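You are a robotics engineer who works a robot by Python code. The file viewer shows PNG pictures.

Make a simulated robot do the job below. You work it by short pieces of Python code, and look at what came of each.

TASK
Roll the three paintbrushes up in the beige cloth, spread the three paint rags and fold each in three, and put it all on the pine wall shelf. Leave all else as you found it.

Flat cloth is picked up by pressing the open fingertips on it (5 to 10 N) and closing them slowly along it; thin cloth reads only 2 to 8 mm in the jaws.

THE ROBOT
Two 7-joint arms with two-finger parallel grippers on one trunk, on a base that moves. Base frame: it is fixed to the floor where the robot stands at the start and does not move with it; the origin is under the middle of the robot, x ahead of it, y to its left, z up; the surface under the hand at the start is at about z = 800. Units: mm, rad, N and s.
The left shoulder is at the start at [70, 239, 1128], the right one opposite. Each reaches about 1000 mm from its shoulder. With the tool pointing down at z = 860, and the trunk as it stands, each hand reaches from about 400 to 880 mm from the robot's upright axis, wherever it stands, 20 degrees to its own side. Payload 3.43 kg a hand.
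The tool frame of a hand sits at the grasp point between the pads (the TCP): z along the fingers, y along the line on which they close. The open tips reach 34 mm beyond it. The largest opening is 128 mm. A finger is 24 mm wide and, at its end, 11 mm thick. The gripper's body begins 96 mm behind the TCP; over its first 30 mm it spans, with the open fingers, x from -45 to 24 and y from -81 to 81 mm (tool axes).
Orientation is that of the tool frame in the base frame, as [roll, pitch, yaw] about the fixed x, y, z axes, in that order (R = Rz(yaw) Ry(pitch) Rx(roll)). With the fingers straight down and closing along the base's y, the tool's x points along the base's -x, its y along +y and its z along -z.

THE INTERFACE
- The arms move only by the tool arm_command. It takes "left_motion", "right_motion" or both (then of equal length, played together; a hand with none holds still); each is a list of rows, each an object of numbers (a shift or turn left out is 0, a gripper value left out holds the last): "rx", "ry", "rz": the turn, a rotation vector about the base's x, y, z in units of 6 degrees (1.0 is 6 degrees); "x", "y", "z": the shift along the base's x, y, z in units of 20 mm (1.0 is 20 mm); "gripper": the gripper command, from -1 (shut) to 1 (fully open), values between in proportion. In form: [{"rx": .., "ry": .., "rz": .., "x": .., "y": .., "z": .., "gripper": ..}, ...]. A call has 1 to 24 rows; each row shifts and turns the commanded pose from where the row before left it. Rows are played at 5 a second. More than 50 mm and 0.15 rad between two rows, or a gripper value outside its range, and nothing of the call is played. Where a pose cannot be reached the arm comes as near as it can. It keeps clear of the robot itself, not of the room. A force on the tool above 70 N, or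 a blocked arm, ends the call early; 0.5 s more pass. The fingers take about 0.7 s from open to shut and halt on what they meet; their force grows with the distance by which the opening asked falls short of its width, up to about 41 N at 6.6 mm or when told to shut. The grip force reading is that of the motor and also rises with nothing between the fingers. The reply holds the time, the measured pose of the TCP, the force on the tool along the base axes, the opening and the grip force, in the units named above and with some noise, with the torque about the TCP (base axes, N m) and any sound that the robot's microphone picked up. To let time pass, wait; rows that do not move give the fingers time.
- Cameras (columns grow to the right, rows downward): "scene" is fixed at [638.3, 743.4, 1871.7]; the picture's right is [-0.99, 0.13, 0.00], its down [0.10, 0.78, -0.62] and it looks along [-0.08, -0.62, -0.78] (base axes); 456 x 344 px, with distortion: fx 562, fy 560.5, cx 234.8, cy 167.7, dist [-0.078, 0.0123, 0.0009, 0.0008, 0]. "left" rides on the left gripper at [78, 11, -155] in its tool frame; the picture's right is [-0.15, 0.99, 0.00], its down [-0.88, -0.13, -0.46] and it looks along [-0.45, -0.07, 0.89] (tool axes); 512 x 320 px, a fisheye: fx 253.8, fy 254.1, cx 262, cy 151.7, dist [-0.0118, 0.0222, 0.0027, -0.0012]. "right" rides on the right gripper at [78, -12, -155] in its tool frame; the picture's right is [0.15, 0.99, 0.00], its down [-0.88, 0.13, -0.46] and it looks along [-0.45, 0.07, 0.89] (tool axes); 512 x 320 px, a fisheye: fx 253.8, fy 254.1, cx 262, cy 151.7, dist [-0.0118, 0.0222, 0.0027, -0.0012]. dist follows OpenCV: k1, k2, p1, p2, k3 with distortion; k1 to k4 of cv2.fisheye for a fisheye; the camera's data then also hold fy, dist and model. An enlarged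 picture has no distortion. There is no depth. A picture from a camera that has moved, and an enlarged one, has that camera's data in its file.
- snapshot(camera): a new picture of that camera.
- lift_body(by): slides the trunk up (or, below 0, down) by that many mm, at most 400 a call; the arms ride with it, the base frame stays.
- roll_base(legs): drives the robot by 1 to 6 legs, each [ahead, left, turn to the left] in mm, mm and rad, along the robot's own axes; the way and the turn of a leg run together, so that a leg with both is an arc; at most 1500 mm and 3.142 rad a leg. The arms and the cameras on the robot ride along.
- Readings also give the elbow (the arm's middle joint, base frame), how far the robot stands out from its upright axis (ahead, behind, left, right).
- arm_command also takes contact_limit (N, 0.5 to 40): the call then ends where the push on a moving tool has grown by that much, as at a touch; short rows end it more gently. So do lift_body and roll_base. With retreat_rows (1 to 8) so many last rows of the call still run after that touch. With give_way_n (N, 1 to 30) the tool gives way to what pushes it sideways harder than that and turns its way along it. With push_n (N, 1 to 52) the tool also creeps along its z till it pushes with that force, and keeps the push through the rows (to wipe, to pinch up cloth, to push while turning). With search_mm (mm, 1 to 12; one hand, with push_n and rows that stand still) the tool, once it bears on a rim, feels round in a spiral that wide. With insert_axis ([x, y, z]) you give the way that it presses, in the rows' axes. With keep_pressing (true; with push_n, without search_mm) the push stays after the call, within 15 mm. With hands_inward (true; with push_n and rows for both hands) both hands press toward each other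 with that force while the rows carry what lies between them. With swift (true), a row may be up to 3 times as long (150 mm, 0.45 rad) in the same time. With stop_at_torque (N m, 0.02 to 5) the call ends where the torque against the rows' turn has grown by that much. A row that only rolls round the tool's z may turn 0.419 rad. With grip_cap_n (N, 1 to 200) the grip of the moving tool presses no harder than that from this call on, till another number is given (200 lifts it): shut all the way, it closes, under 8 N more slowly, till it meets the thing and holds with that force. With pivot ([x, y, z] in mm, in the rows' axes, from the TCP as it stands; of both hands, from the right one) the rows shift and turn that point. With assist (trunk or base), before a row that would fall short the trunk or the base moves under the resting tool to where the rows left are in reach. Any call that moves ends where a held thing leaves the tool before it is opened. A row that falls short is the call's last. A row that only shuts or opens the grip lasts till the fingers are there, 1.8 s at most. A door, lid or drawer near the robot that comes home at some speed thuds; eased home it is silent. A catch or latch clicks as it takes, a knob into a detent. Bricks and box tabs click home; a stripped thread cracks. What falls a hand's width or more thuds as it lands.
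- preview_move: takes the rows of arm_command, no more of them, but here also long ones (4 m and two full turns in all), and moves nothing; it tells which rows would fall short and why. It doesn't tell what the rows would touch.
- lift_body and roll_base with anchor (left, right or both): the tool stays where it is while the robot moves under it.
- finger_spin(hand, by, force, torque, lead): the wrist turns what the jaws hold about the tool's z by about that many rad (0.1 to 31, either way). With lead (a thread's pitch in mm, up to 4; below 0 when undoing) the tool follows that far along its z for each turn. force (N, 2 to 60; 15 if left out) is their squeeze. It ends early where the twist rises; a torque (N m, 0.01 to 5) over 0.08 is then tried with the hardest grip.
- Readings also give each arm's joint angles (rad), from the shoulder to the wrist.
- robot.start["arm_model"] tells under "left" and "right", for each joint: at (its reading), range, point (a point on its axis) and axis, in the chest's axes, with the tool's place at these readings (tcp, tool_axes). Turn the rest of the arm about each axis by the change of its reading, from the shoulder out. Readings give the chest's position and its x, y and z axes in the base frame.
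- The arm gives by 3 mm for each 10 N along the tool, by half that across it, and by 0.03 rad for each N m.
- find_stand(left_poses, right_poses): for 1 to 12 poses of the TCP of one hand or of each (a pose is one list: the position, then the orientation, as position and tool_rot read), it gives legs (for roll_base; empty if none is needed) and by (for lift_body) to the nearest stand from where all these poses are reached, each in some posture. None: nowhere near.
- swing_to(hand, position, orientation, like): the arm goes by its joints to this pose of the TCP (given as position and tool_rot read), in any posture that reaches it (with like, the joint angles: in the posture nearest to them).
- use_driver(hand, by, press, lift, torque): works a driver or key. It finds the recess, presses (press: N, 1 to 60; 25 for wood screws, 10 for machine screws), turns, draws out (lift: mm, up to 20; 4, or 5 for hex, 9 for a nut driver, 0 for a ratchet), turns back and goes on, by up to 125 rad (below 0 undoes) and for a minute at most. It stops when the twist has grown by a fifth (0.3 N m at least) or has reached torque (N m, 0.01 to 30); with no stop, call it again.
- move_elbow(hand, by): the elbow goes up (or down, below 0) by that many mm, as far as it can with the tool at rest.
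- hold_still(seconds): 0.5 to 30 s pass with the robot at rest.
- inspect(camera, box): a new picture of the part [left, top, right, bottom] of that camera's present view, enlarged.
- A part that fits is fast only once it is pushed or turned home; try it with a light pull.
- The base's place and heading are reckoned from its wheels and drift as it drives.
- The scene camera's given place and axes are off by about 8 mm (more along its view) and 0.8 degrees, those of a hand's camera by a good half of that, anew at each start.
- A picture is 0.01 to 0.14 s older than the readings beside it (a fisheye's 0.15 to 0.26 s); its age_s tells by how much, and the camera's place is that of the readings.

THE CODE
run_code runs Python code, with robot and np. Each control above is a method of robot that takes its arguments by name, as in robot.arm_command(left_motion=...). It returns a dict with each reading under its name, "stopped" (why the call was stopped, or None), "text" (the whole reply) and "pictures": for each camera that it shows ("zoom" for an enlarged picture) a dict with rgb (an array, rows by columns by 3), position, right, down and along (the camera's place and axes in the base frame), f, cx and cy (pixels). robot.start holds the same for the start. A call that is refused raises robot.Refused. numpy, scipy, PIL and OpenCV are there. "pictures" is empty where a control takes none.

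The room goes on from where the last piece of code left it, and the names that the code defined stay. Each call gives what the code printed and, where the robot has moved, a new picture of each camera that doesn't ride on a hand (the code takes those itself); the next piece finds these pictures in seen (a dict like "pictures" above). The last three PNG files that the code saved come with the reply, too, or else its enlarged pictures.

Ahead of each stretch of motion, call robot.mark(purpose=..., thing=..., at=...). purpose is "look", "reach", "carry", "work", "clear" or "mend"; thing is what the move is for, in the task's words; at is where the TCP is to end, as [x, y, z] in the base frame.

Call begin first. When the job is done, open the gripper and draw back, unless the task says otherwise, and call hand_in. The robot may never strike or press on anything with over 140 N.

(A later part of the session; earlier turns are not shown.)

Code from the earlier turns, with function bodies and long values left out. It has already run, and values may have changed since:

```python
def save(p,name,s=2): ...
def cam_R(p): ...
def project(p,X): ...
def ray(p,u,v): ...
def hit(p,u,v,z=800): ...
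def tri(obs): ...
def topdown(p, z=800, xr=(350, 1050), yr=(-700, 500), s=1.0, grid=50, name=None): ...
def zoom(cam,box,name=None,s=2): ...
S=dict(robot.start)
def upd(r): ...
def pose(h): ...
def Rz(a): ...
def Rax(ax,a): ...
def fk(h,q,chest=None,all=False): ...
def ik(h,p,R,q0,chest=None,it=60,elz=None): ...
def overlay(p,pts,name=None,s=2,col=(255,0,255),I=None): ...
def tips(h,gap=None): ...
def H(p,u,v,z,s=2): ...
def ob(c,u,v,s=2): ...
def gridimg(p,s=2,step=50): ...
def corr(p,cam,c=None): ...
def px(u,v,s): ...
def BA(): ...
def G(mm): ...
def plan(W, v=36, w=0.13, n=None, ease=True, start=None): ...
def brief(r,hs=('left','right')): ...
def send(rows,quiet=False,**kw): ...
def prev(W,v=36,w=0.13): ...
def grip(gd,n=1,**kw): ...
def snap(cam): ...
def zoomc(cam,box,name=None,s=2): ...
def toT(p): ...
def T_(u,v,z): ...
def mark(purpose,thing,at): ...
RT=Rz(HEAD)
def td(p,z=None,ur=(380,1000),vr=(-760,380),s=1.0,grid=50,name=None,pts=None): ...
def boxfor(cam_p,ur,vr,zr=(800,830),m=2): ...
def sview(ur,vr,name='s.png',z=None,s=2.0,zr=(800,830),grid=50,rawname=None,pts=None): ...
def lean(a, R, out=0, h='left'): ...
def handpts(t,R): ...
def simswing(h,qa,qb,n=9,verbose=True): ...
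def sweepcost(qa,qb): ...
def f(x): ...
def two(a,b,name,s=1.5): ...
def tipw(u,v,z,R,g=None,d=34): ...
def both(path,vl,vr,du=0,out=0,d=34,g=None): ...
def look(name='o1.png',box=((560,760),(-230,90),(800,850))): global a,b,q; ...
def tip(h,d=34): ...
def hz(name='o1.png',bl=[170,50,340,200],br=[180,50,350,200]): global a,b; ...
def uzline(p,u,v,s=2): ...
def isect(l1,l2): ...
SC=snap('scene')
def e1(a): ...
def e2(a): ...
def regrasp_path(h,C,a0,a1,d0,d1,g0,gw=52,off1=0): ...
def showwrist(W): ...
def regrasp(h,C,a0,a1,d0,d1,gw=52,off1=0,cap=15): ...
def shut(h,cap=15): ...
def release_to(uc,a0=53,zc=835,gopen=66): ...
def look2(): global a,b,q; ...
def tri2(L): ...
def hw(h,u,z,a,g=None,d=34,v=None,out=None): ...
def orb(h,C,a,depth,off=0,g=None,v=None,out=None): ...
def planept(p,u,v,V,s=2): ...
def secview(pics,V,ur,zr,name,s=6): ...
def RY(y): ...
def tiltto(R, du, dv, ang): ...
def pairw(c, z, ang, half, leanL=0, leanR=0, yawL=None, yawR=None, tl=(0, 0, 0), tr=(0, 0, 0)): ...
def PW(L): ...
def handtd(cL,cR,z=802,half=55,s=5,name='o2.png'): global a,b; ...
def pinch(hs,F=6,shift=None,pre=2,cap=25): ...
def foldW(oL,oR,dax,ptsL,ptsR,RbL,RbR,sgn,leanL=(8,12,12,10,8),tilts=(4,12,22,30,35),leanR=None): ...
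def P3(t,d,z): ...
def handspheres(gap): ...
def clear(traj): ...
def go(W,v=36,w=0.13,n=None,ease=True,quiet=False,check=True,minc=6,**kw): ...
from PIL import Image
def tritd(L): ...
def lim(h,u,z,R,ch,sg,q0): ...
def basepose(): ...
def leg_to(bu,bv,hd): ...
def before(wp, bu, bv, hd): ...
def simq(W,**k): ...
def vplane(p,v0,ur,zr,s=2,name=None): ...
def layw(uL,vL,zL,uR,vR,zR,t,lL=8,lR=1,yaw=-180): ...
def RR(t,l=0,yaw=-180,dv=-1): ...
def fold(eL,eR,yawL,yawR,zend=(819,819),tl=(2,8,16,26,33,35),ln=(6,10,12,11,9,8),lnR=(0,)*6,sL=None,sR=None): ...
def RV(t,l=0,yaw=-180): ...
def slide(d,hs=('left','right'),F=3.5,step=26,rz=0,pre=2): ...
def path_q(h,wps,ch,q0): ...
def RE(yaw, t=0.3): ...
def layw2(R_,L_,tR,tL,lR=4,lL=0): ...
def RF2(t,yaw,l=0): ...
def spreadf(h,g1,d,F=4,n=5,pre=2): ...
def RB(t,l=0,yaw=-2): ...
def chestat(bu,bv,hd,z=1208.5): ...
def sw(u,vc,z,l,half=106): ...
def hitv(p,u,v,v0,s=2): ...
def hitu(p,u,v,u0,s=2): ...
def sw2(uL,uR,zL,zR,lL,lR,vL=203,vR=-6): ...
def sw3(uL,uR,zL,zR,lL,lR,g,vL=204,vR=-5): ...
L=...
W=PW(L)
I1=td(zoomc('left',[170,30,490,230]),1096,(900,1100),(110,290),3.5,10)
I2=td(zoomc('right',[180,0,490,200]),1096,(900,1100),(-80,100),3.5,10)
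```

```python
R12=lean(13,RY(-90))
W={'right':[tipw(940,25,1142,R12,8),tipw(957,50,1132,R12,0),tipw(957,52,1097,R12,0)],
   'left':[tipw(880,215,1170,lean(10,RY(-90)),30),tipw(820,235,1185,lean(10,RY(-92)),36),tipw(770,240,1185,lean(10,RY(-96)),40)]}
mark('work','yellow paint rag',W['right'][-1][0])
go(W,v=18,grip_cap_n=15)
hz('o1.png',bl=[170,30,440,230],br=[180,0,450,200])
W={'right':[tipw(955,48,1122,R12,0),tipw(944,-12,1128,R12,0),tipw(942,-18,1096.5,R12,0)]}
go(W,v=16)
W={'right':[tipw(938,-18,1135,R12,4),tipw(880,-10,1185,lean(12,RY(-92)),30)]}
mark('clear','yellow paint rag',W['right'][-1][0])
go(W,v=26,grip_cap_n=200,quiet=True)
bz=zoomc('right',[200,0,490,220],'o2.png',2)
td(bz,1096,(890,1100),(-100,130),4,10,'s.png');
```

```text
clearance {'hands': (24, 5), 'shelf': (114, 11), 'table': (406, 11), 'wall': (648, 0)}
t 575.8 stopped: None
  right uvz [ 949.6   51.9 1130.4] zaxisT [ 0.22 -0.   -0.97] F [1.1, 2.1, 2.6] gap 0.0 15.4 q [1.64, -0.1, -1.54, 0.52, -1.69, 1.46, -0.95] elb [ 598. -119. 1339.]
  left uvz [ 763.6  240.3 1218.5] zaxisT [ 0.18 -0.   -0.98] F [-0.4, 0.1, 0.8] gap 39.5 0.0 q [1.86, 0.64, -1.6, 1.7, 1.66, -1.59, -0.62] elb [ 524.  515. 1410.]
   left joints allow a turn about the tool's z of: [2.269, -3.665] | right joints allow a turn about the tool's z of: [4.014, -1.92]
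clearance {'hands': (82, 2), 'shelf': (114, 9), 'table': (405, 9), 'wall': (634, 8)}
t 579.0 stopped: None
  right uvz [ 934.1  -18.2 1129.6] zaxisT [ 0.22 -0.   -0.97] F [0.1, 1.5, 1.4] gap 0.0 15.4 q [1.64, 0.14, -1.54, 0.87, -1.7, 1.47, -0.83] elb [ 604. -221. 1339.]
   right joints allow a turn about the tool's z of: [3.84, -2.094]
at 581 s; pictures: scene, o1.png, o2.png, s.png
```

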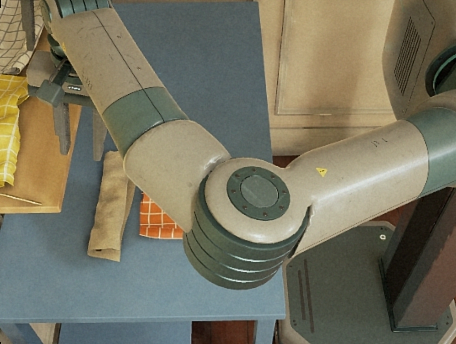

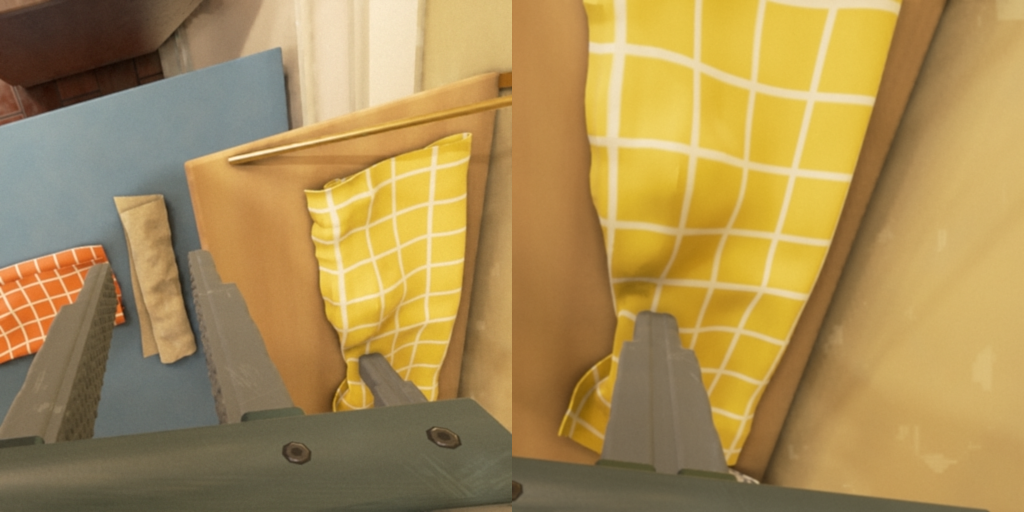

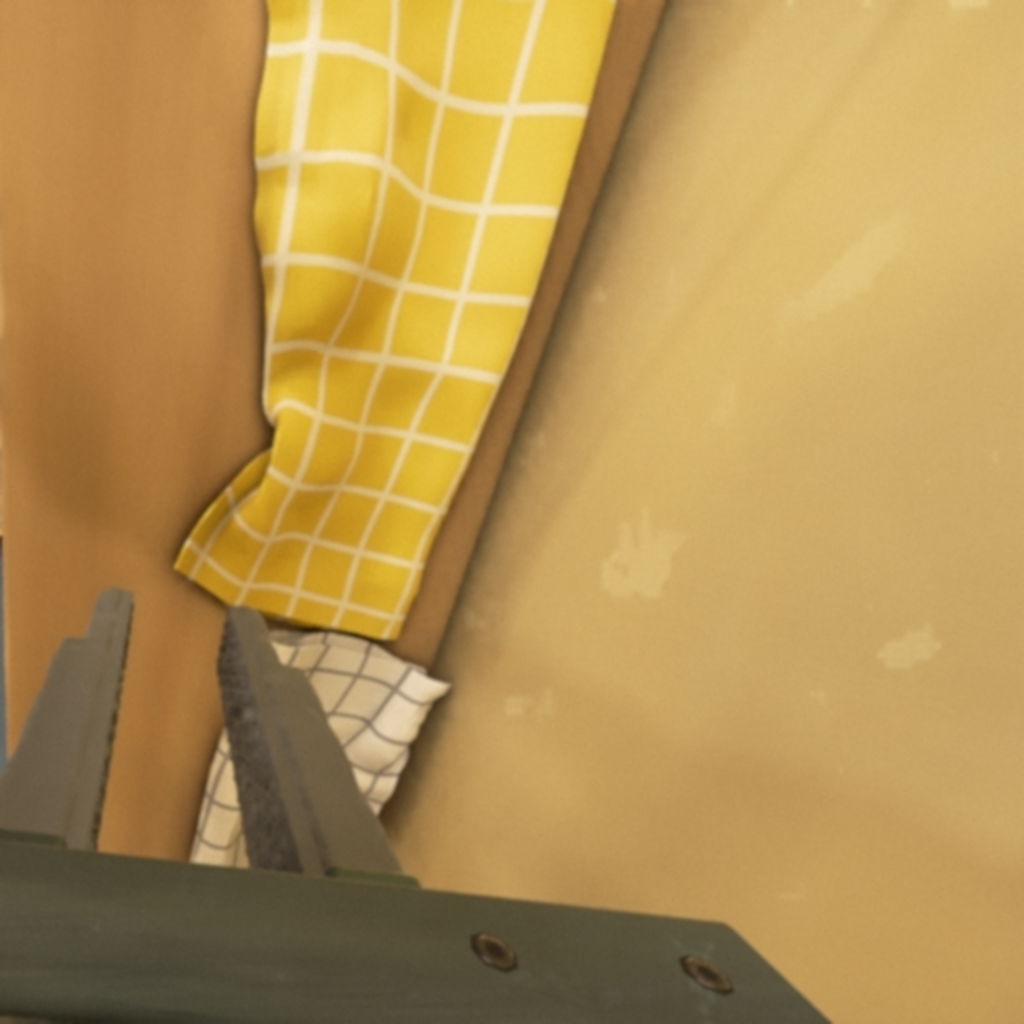

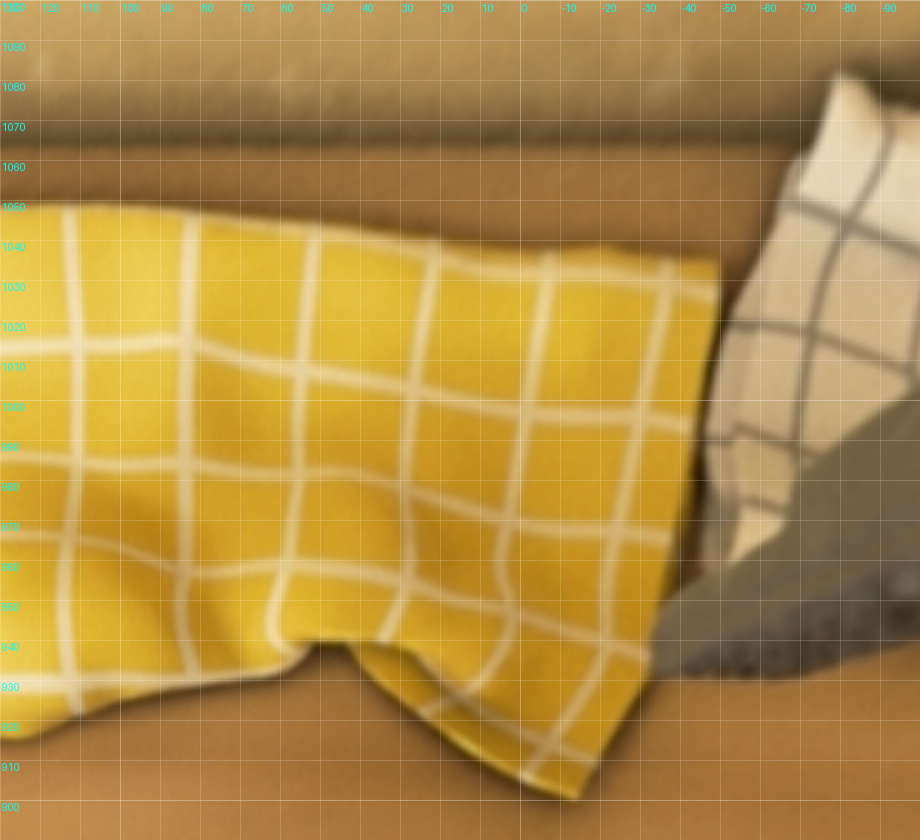

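```python
Rs=tiltto(RY(-195),-0.966,0.259,13)
W={'right':[tipw(905,10,1170,lean(12,RY(-135)),55),tipw(932,33,1135,Rs,74),tipw(937,35,1097.5,Rs,74)],
   'left':[tipw(740,250,1185,lean(10,RY(-120)),42),tipw(705,250,1180,lean(10,RY(-150)),46),tipw(690,245,1170,lean(10,RY(-160)),48)]}
simq(W)
mark('mend','yellow paint rag',W['right'][-1][0])
go(W,v=22,w=0.13)
bz=zoomc('right',[130,0,410,220],'o2.png',2)
```

```text
{'hands': (90, 1), 'shelf': (123, 17), 'table': (415, 17), 'wall': (637, 6)} 17 {'right': {'err': np.float64(0.0), 'elv': (np.float64(-253.0), np.float64(-145.0)), 'elzmin': np.float64(1337.0), 'q': [1.64, -0.04, -1.54, 0.68, -1.74, 1.51, 0.98]}, 'left': {'err': np.float64(0.0), 'elv': (np.float64(514.0), np.float64(551.0)), 'elzmin': np.float64(1397.0), 'q': [1.84, 0.74, -1.57, 1.97, 1.66, -1.6, -1.56]}}
clearance {'hands': (90, 1), 'shelf': (123, 18), 'table': (415, 18), 'wall': (637, 6)}
t 584.8 stopped: None
  right uvz [ 929.8   37.8 1130.3] zaxisT [ 0.22 -0.06 -0.97] F [0.4, 2.1, 1.6] gap 73.1 0.0 q [1.64, -0.02, -1.54, 0.74, -1.74, 1.51, 1.01] elb [ 603. -155. 1339.]
  left uvz [ 684.3  244.8 1203.7] zaxisT [ 0.18  0.   -0.98] F [-0.2, 0.6, 0.8] gap 48.6 0.1 q [1.85, 0.74, -1.57, 1.99, 1.66, -1.6, -1.55] elb [ 500.  551. 1400.]
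   left joints allow a turn about the tool's z of: [1.396, -4.538] | right joints allow a turn about the tool's z of: [2.094, -3.84]
at 585 s; pictures: scene, o2.png
```

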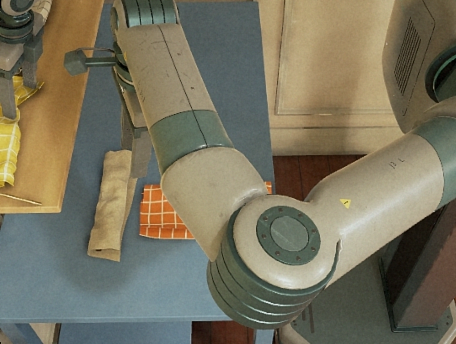

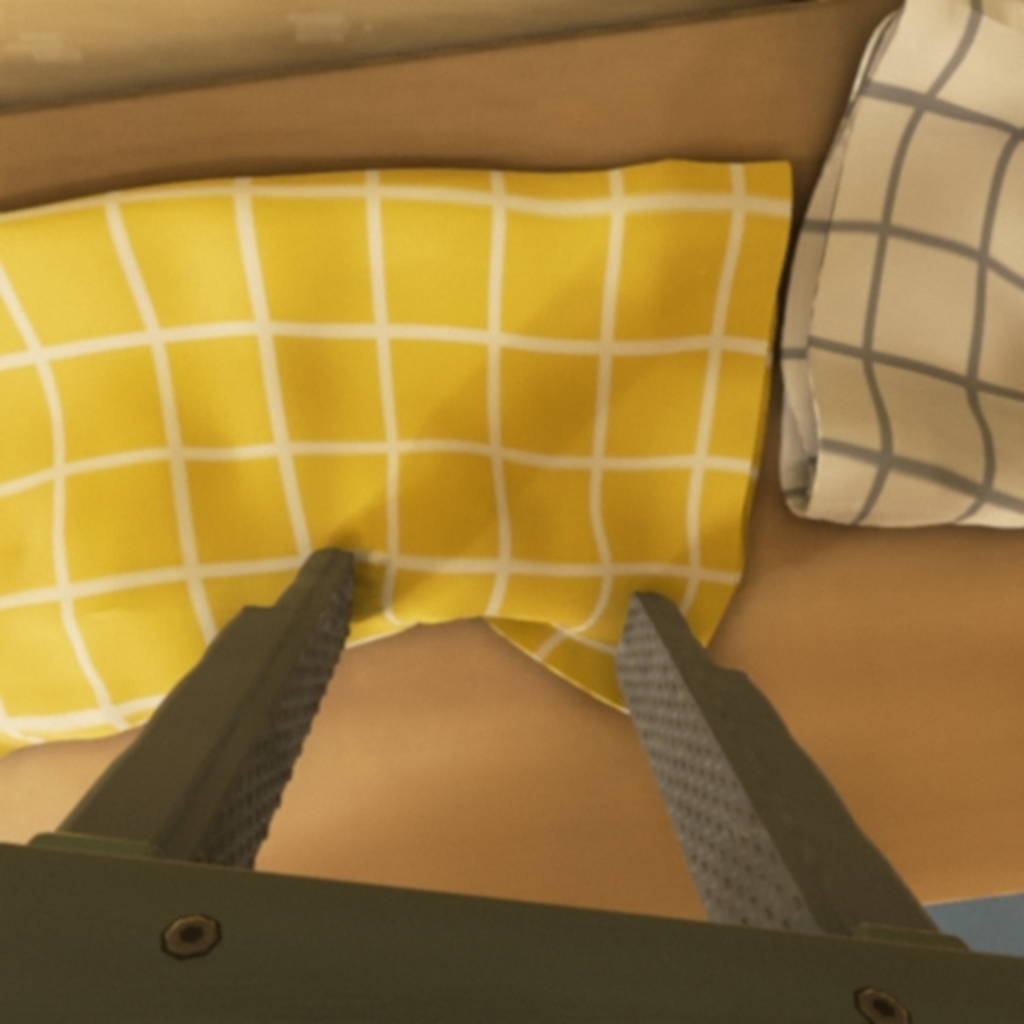

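```python
spreadf('right',99,np.array([-3.4,-12.5]),F=4,n=4,pre=2)
t=tip('right')
go({'right':[tipw(t[0]-4,t[1],1130,Rs,99),tipw(t[0]-45,t[1]+5,1180,lean(12,RY(-190)),80)]},v=24,quiet=True)
bz=zoomc('right',[130,0,410,220],'o2.png',2)
td(bz,1096,(890,1100),(-100,130),4,10,'s.png');
```

```text
t 586.5 stopped: None
  right uvz [ 926.9   24.9 1127.4] zaxisT [ 0.22 -0.06 -0.97] F [0.1, 2.5, 2.6] gap 98.8 0.1 q [1.64, 0.03, -1.54, 0.8, -1.75, 1.51, 1.03] elb [ 604. -173. 1337.]
   right joints allow a turn about the tool's z of: [1.92, -4.014]
at 588 s; pictures: scene, o2.png, s.png
```

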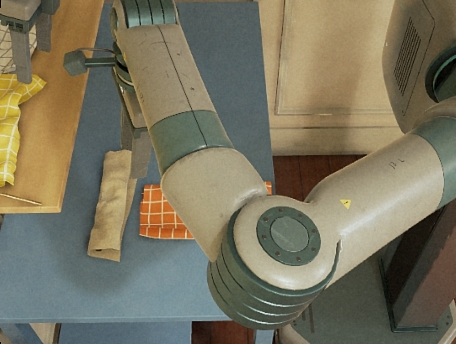

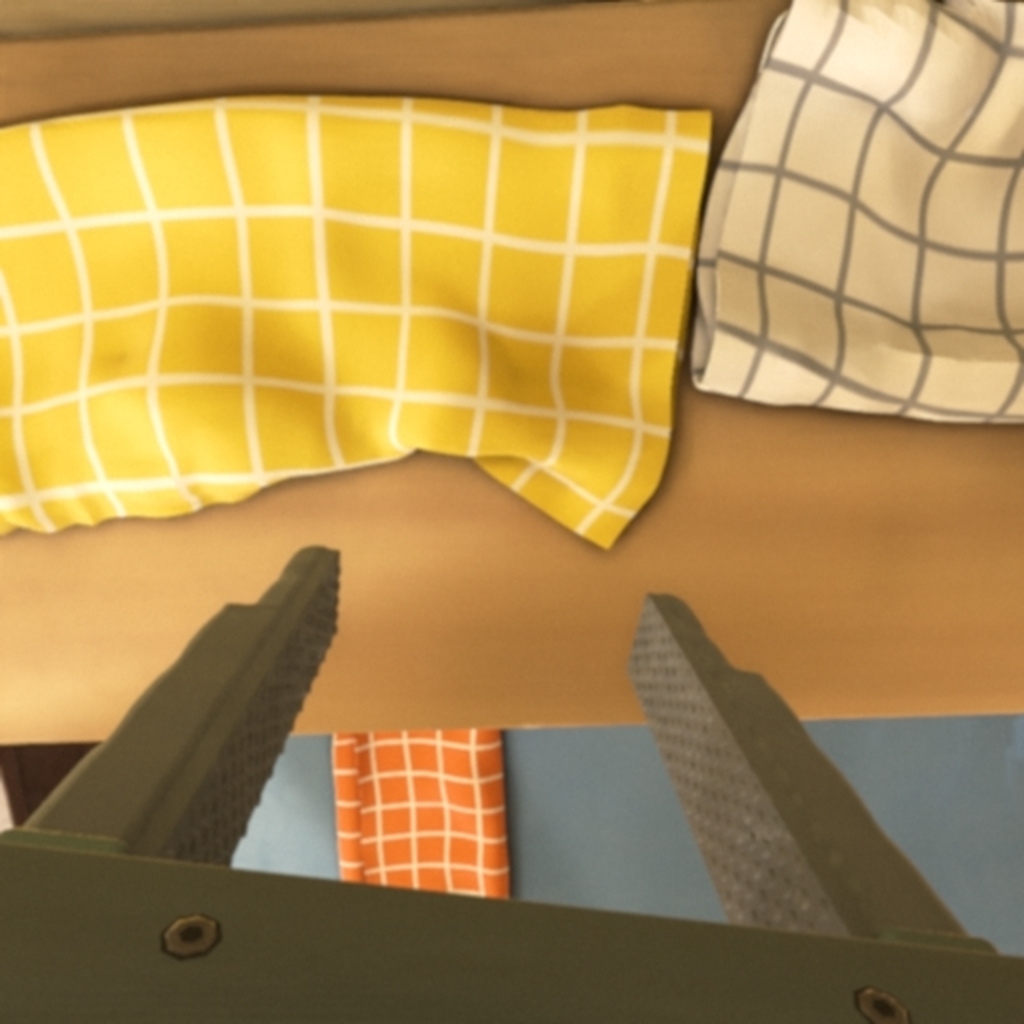

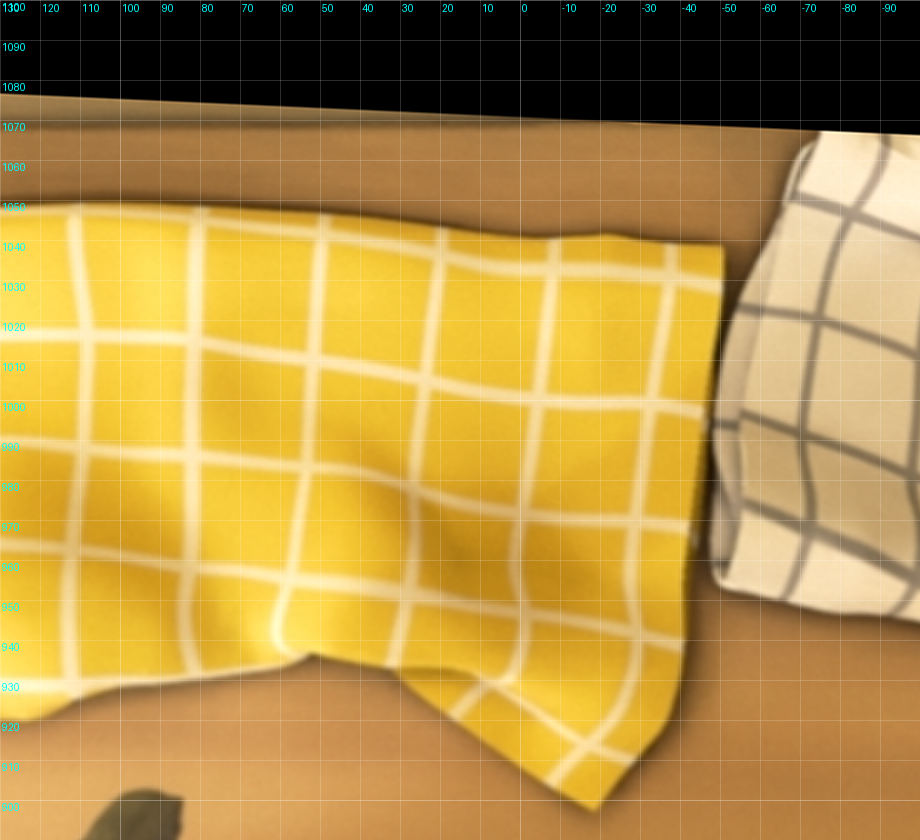

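```python
p=snap('scene'); 
Image.fromarray(p['raw']['rgb']).resize((912,688),Image.LANCZOS).save('full.png')
q=sview((400,880),(-150,300),'s.png',z=803,s=2.2)
q=sview((800,1090),(-540,290),'s2.png',z=1095,s=1.6,zr=(1090,1120))
print(tip('left'),tip('right')); brief({'stopped':None,'text':''})
```

```text
[ 690.67  245.24 1170.15] [ 889.15   27.61 1179.62]
t None stopped: None
  left uvz [ 684.6  245.3 1203.6] zaxisT [ 0.18 -0.   -0.98] F [-0.4, 0.3, 0.8] gap 48.6 0.0 q [1.85, 0.75, -1.57, 1.99, 1.66, -1.6, -1.55] elb [ 500.  552. 1400.]
  right uvz [ 882.2   27.5 1212.9] zaxisT [ 0.2   0.   -0.98] F [0.2, 1.4, 0.8] gap 80.1 0.1 q [1.74, 0.12, -1.47, 1.02, -1.66, 1.63, 1.07] elb [ 599. -215. 1382.]
   
at 588 s; pictures: full.png, s.png, s2.png
```

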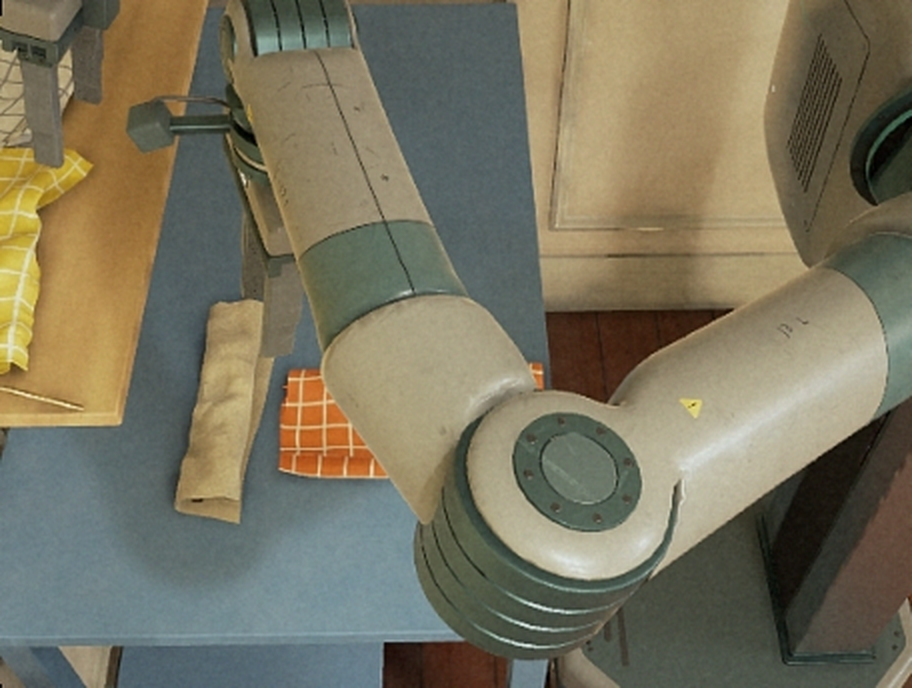

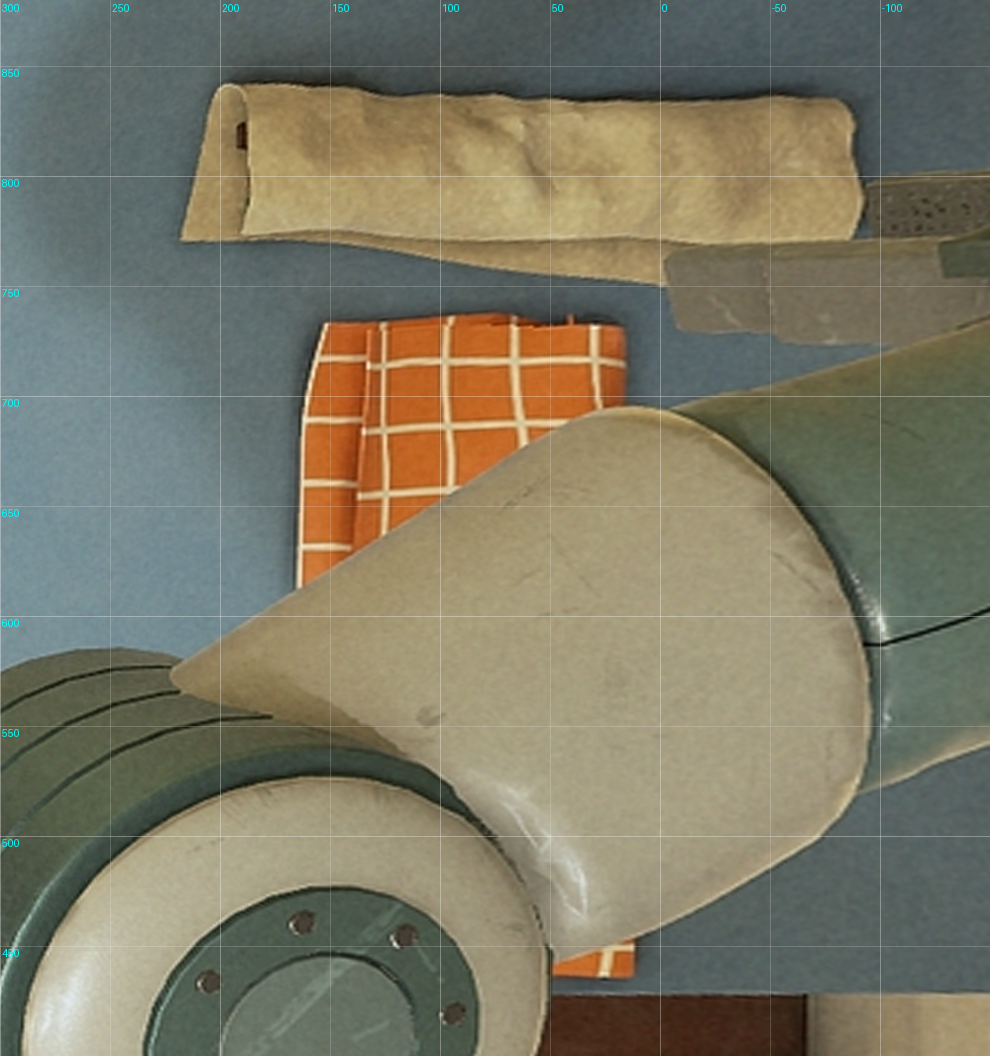

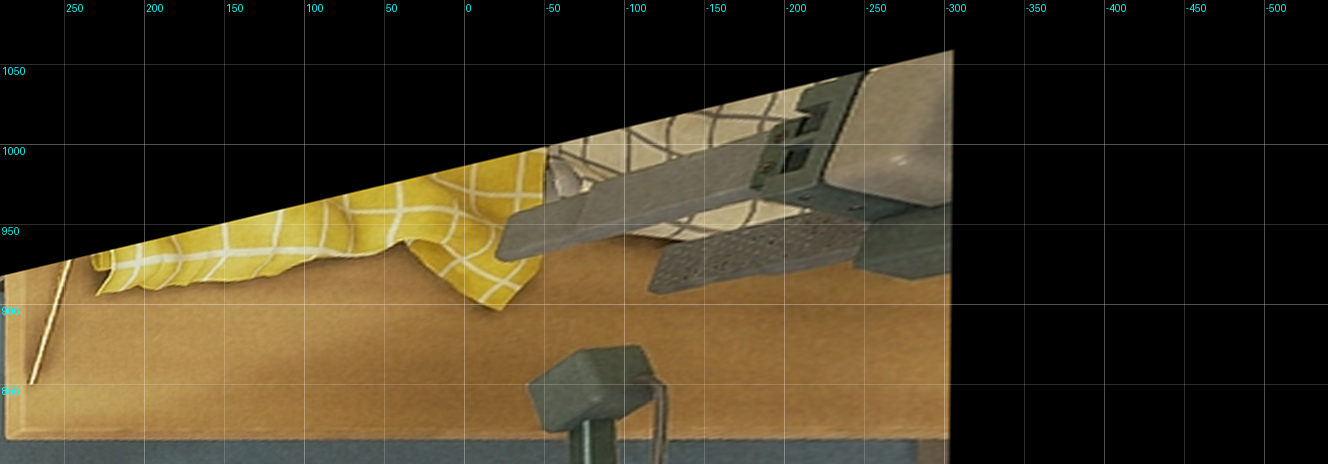

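```python
R0=RY(-180)
W={'left':[tipw(690,225,1100,lean(6,RY(-165)),48),tipw(692,170,960,lean(2,RY(-175)),48),tipw(693,131,850,R0,48)],
   'right':[tipw(730,10,1160,lean(8,RY(-188)),70),tipw(540,60,1020,lean(2,RY(-183)),58),tipw(480,128,850,R0,53)]}
simq(W); prev(W)
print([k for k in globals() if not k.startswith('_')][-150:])
```

```text
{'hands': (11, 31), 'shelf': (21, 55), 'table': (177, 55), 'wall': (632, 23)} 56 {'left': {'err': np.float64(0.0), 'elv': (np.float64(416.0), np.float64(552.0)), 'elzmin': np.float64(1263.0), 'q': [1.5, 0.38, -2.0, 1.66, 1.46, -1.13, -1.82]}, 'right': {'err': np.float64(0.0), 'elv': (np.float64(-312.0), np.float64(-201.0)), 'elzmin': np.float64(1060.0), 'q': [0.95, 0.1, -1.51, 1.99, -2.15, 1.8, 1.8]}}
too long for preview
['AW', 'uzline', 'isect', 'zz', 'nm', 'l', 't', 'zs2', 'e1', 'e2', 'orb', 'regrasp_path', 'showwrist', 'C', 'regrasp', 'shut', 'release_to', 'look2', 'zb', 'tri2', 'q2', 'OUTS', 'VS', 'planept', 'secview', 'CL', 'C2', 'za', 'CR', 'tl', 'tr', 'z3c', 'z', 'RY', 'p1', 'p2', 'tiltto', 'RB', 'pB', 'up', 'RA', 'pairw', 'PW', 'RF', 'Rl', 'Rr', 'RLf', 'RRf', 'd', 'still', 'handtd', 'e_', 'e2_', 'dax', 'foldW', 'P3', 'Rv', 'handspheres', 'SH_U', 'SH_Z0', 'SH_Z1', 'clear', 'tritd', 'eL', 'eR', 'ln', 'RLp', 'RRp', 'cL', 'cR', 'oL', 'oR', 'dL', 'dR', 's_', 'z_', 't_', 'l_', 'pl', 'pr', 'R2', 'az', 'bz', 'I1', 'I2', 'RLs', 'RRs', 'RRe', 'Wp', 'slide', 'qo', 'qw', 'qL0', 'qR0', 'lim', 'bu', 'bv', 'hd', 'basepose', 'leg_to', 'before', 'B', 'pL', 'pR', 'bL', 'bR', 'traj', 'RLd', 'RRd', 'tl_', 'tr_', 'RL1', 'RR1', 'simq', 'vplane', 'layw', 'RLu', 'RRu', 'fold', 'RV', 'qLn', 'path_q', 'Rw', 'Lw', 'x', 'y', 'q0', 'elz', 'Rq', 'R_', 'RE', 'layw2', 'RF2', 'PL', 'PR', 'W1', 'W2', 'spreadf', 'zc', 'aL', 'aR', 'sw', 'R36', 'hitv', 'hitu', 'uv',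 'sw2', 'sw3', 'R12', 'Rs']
at 588 s; pictures: none, as the robot has not moved
```

```python
for h in W:
    p,R=pose(h); L=[(p,R)]+[w_[:2] for w_ in W[h]]
    print(h,[(round(float(np.linalg.norm(b[0]-a[0]))),round(float(np.degrees((b[1]*a[1].inv()).magnitude())))) for a,b in zip(L[:-1],L[1:])], RT.inv().apply(R.apply([1,0,0])).round(2))
print(RT.inv().apply(R0.apply([1,0,0])))
```

```text
left [(73, 169), (150, 11), (117, 179)] [0.92 0.34 0.17]
right [(159, 176), (238, 8), (192, 171)] [ 0.96 -0.18  0.2 ]
[1. 0. 0.]
at 588 s; pictures: none, as the robot has not moved
```

```python
R0=(RT*Rz(-180)).inv()*R0
print(R0.as_matrix().round(3))
RFW=RY(-180)
W={'left':[tipw(690,225,1100,lean(6,RY(-165)),48),tipw(692,170,960,lean(2,RY(-175)),48),tipw(693,131,850,RFW,48)],
   'right':[tipw(730,10,1160,lean(8,RY(-188)),70),tipw(530,50,1030,lean(2,RY(-183)),58),tipw(480,128,850,RFW,53)]}
simq(W); prev(W)
```

```text
[[-1.  0.  0.]
 [ 0.  1.  0.]
 [ 0.  0. -1.]]
{'hands': (41, 8), 'shelf': (19, 17), 'table': (178, 19), 'wall': (635, 6)} 19 {'left': {'err': np.float64(0.0), 'elv': (np.float64(431.0), np.float64(552.0)), 'elzmin': np.float64(1220.0), 'q': [1.37, 0.42, -1.79, 1.66, 1.35, -1.29, -1.85]}, 'right': {'err': np.float64(0.0), 'elv': (np.float64(-321.0), np.float64(-192.0)), 'elzmin': np.float64(1162.0), 'q': [1.24, 0.07, -1.8, 1.99, -1.98, 1.49, 1.97]}}
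every row is in reach
at 588 s; pictures: scene
```

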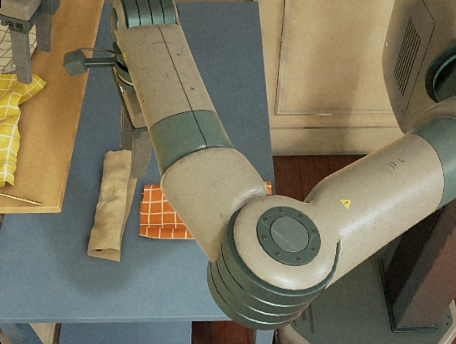

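```python
W={'left':[tipw(686,225,1100,lean(6,RY(-165)),48),tipw(686,170,960,lean(2,RY(-175)),48),tipw(690,131,845,RFW,48)],
   'right':[tipw(730,10,1160,lean(8,RY(-188)),70),tipw(530,50,1030,lean(2,RY(-183)),58),tipw(480,128,845,RFW,53)]}
mark('reach','orange rag',T_(690,131,838))
r=go(W,grip_cap_n=200)
handtd((690,131),(480,128),z=804,half=65,s=4)
```

```text
clearance {'hands': (38, 15), 'shelf': (23, 17), 'table': (172, 19), 'wall': (635, 6)}
t 593.5 stopped: None
  left uvz [689.1 130.2 879.1] zaxisT [-0.  0. -1.] F [0.0, 0.8, 1.1] gap 48.6 0.0 q [1.37, 0.42, -1.8, 1.68, 1.34, -1.29, -1.83] elb [ 570.  431. 1219.]
  right uvz [480.2 128.3 878.7] zaxisT [ 0.01 -0.   -1.  ] F [0.1, 1.4, 1.2] gap 55.1 0.0 q [1.24, 0.06, -1.81, 1.99, -1.99, 1.49, 1.98] elb [ 579. -190. 1159.]
   left joints allow a turn about the tool's z of: [1.047, -5.236] | right joints allow a turn about the tool's z of: [1.396, -5.236]
at 593 s; pictures: scene, o2.png
```

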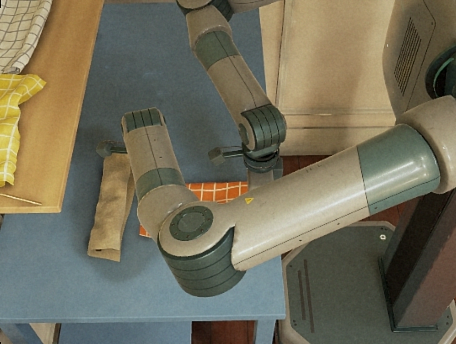

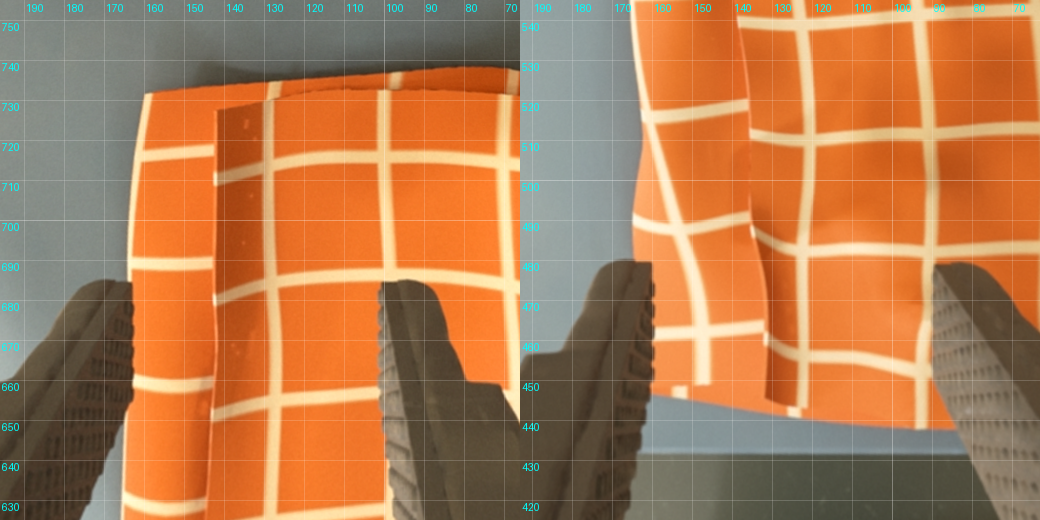

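```python
Rp=RV(1.5)
W={'left':[tipw(692,132,808,Rp,48)],'right':[tipw(481,130,808,Rp,55)]}
r=go(W,v=20,quiet=True)
r=pinch(('left','right'),F=7,pre=3)
print(tip('left'),tip('right'))
handtd((690,131),(480,128),z=806,half=65,s=4)
```

```text
t 599.7 stopped: None
  left uvz [692.2 132.1 836.7] zaxisT [-0.   -0.03 -1.  ] F [-1.6, 1.1, 7.4] gap 3.4 25.5 q [1.3, 0.42, -1.8, 1.61, 1.3, -1.22, -1.88] elb [ 563.  431. 1191.]
  right uvz [481.8 130.4 836.9] zaxisT [-0.   -0.02 -1.  ] F [1.4, 1.3, 6.0] gap 4.2 25.3 q [1.18, 0.05, -1.85, 1.9, -2.04, 1.46, 1.93] elb [ 570. -185. 1135.]
   left joints allow a turn about the tool's z of: [1.047, -5.411] | right joints allow a turn about the tool's z of: [1.396, -5.236]
[692.24 131.09 802.71] [481.73 129.75 802.91]
at 600 s; pictures: scene, o2.png
```

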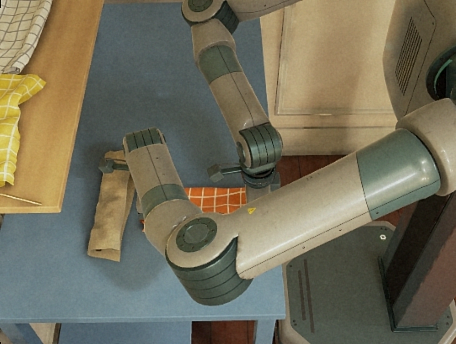

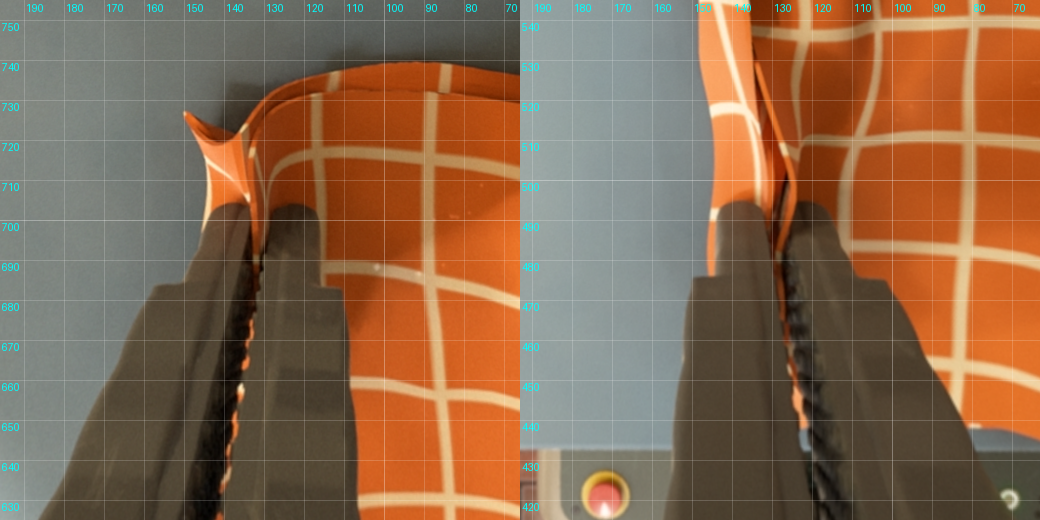

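```python
mark('carry','orange rag',T_(680,85,1000))
W={'left':[tipw(690,122,850,RFW),tipw(684,95,920,RFW),tipw(680,80,970,RFW)],
   'right':[tipw(480,121,850,RFW),tipw(474,94,920,RFW),tipw(470,79,970,RFW)]}
r=go(W,v=26)
a_=snap('left'); b_=snap('right')
Image.fromarray(np.hstack([a_['raw']['rgb'],b_['raw']['rgb']])).resize((1536,480),Image.LANCZOS).save('h.png')
q=zoomc('scene',boxfor(SC,(400,780),(-20,200),(800,1000)),'s.png')
```

```text
clearance {'hands': (51, 1), 'shelf': (22, 4), 'table': (128, 0), 'wall': (706, 9)}
t 602.4 stopped: None
  left uvz [ 679.6   80.4 1001.2] zaxisT [-0. -0. -1.] F [-0.5, 0.9, 0.5] gap 3.4 25.9 q [1.52, 0.36, -1.69, 1.76, 1.5, -1.45, -1.73] elb [ 588.  404. 1283.]
  right uvz [ 469.9   78.2 1001.8] zaxisT [-0. -0. -1.] F [1.5, 1.2, 0.2] gap 3.9 25.1 q [1.4, 0.16, -1.63, 2.23, -1.76, 1.61, 2.07] elb [ 597. -232. 1233.]
   left joints allow a turn about the tool's z of: [1.222, -4.712] | right joints allow a turn about the tool's z of: [1.047, -5.061]
at 603 s; pictures: scene, h.png, s.png
```

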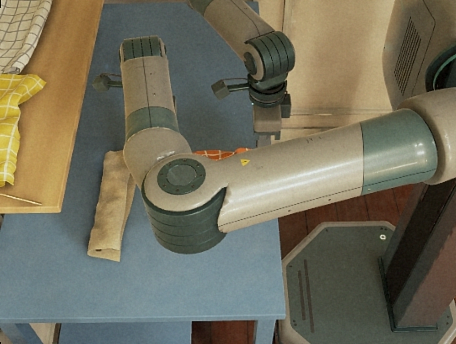

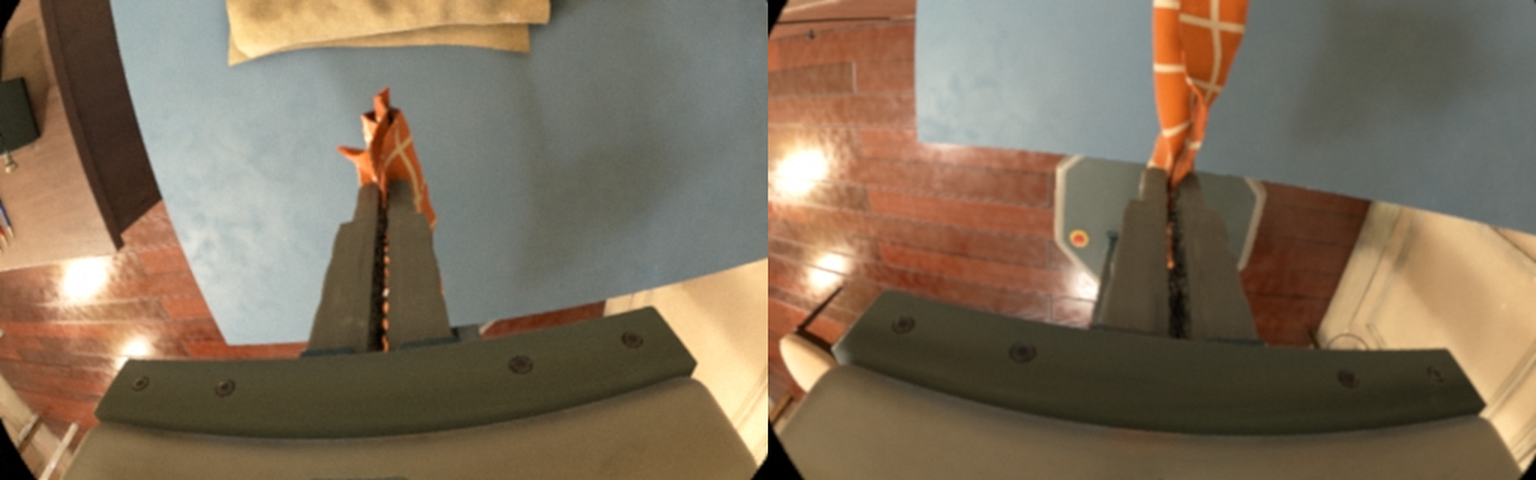

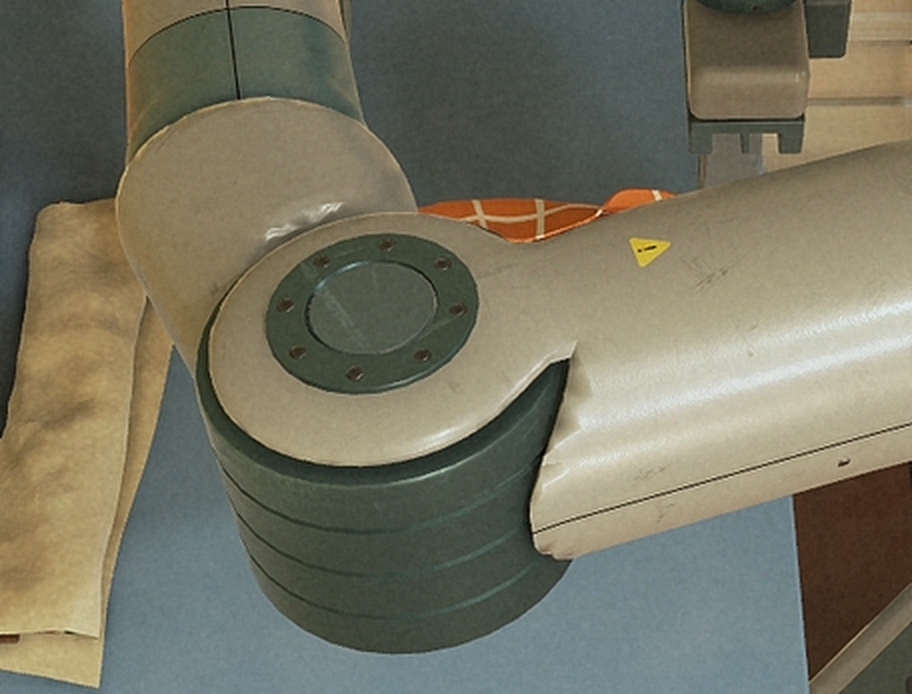

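```python
print([ (k,S[k]) for k in S if k.startswith('chest') or 'trunk' in k or 'stands' in k])
half=np.linalg.norm((tip('left')-tip('right'))[:2])/2; print(half)
def pw(u,vc,z,lL,lR,ang=0): return pairw((u,vc),z,ang,half,leanL=lL,leanR=lR)
def toW(L): return {'left':[x[0] for x in L],'right':[x[1] for x in L]}
VC=-351
for B in [(105,-110,-12),(105,-140,-14),(105,-110,-18),(105,-150,-8),(105,-180,-5),(105,-180,-12)]:
    hold=pw(860,VC,1235,8,4); hb=[before(x,*B) for x in hold]
    cb=(toT(hb[0][0])+toT(hb[1][0]))/2
    W=toW([pairw((590,70),1080,-65,half,3,2),pairw((660,30),1200,-25,half,5,3),hb])
    rows,traj=plan(W); res={}
    for h,(ps,Rs,gs) in traj.items():
        q=np.array(S[h+'_joint angles'])
        for i,p in enumerate(ps): q,e,er,pts=ik(h,p,Rs[i],q,it=25)
        k=0 if h=='left' else 1
        res[h]=path_q(h,[hold[k]]+[x[k] for x in [pw(985,VC,1200,24,12),pw(940,VC,1150,18,10),pw(875,VC,1100,8,4),pw(865,VC,1200,8,4)]],chestat(*B,z=1307),q)
    print(B,cb.round(),'L err',[x[0] for x in res['left']],'R err',[x[0] for x in res['right']],'R elb',[x[1] for x in res['right']])
```

```text
[('trunk travel left (down, up)', [-788.0, 152.0]), ('stands out', [670.0, 300.0, 420.0, 350.0]), ('chest position', [116.4, 32.9, 1307.4]), ('chest axes', [[0.9935, -0.1134, -0.0044], [0.1134, 0.9936, -0.0004], [0.0044, -0.0002, 1.0]])]
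104.80891796529555
(105, -110, -12) [ 887.  -36. 1269.] L err [np.float64(0.0), np.float64(0.0), np.float64(0.0), np.float64(0.0), np.float64(0.0)] R err [np.float64(0.0), np.float64(56.1), np.float64(15.1), np.float64(641.3), np.float64(757.3)] R elb [[521, -493, 1403], [539, -442, 1382], [548, -390, 1371], [410, -226, 1600], [294, -200, 1669]]
(105, -140, -14) [ 882.   21. 1269.] L err [np.float64(0.0), np.float64(0.0), np.float64(0.0), np.float64(0.0), np.float64(0.0)] R err [np.float64(0.0), np.float64(56.2), np.float64(22.6), np.float64(0.0), np.float64(0.0)] R elb [[520, -495, 1407], [537, -414, 1389], [534, -472, 1360], [525, -515, 1332], [521, -504, 1389]]
(105, -110, -18) [ 891.   47. 1269.] L err [np.float64(0.0), np.float64(0.0), np.float64(0.0), np.float64(0.0), np.float64(0.0)] R err [np.float64(8.2), np.float64(78.3), np.float64(40.2), np.float64(0.0), np.float64(3.2)] R elb [[506, -446, 1412], [519, -386, 1388], [516, -444, 1359], [520, -432, 1339], [516, -400, 1400]]
(105, -150, -8) [ 873.  -51. 1269.] L err [np.float64(0.0), np.float64(0.0), np.float64(0.0), np.float64(0.0), np.float64(0.0)] R err [np.float64(0.0), np.float64(37.1), np.float64(0.0), np.float64(0.0), np.float64(0.0)] R elb [[534, -546, 1396], [559, -462, 1385], [560, -476, 1360], [538, -560, 1320], [536, -552, 1376]]
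(105, -180, -5) [ 865.  -61. 1269.] L err [np.float64(0.0), np.float64(0.0), np.float64(0.0), np.float64(0.0), np.float64(0.0)] R err [np.float64(0.0), np.float64(22.1), np.float64(0.0), np.float64(0.0), np.float64(0.0)] R elb [[547, -577, 1391], [575, -423, 1396], [569, -527, 1353], [550, -590, 1317], [548, -583, 1373]]
(105, -180, -12) [ 872.   33. 1269.] L err [np.float64(0.0), np.float64(0.0), np.float64(0.0), np.float64(0.0), np.float64(0.0)] R err [np.float64(0.0), np.float64(49.6), np.float64(11.3), np.float64(0.0), np.float64(0.0)] R elb [[529, -536, 1403], [545, -420, 1392], [547, -477, 1362], [535, -552, 1325], [531, -543, 1383]]
at 603 s; pictures: none, as the robot has not moved
```

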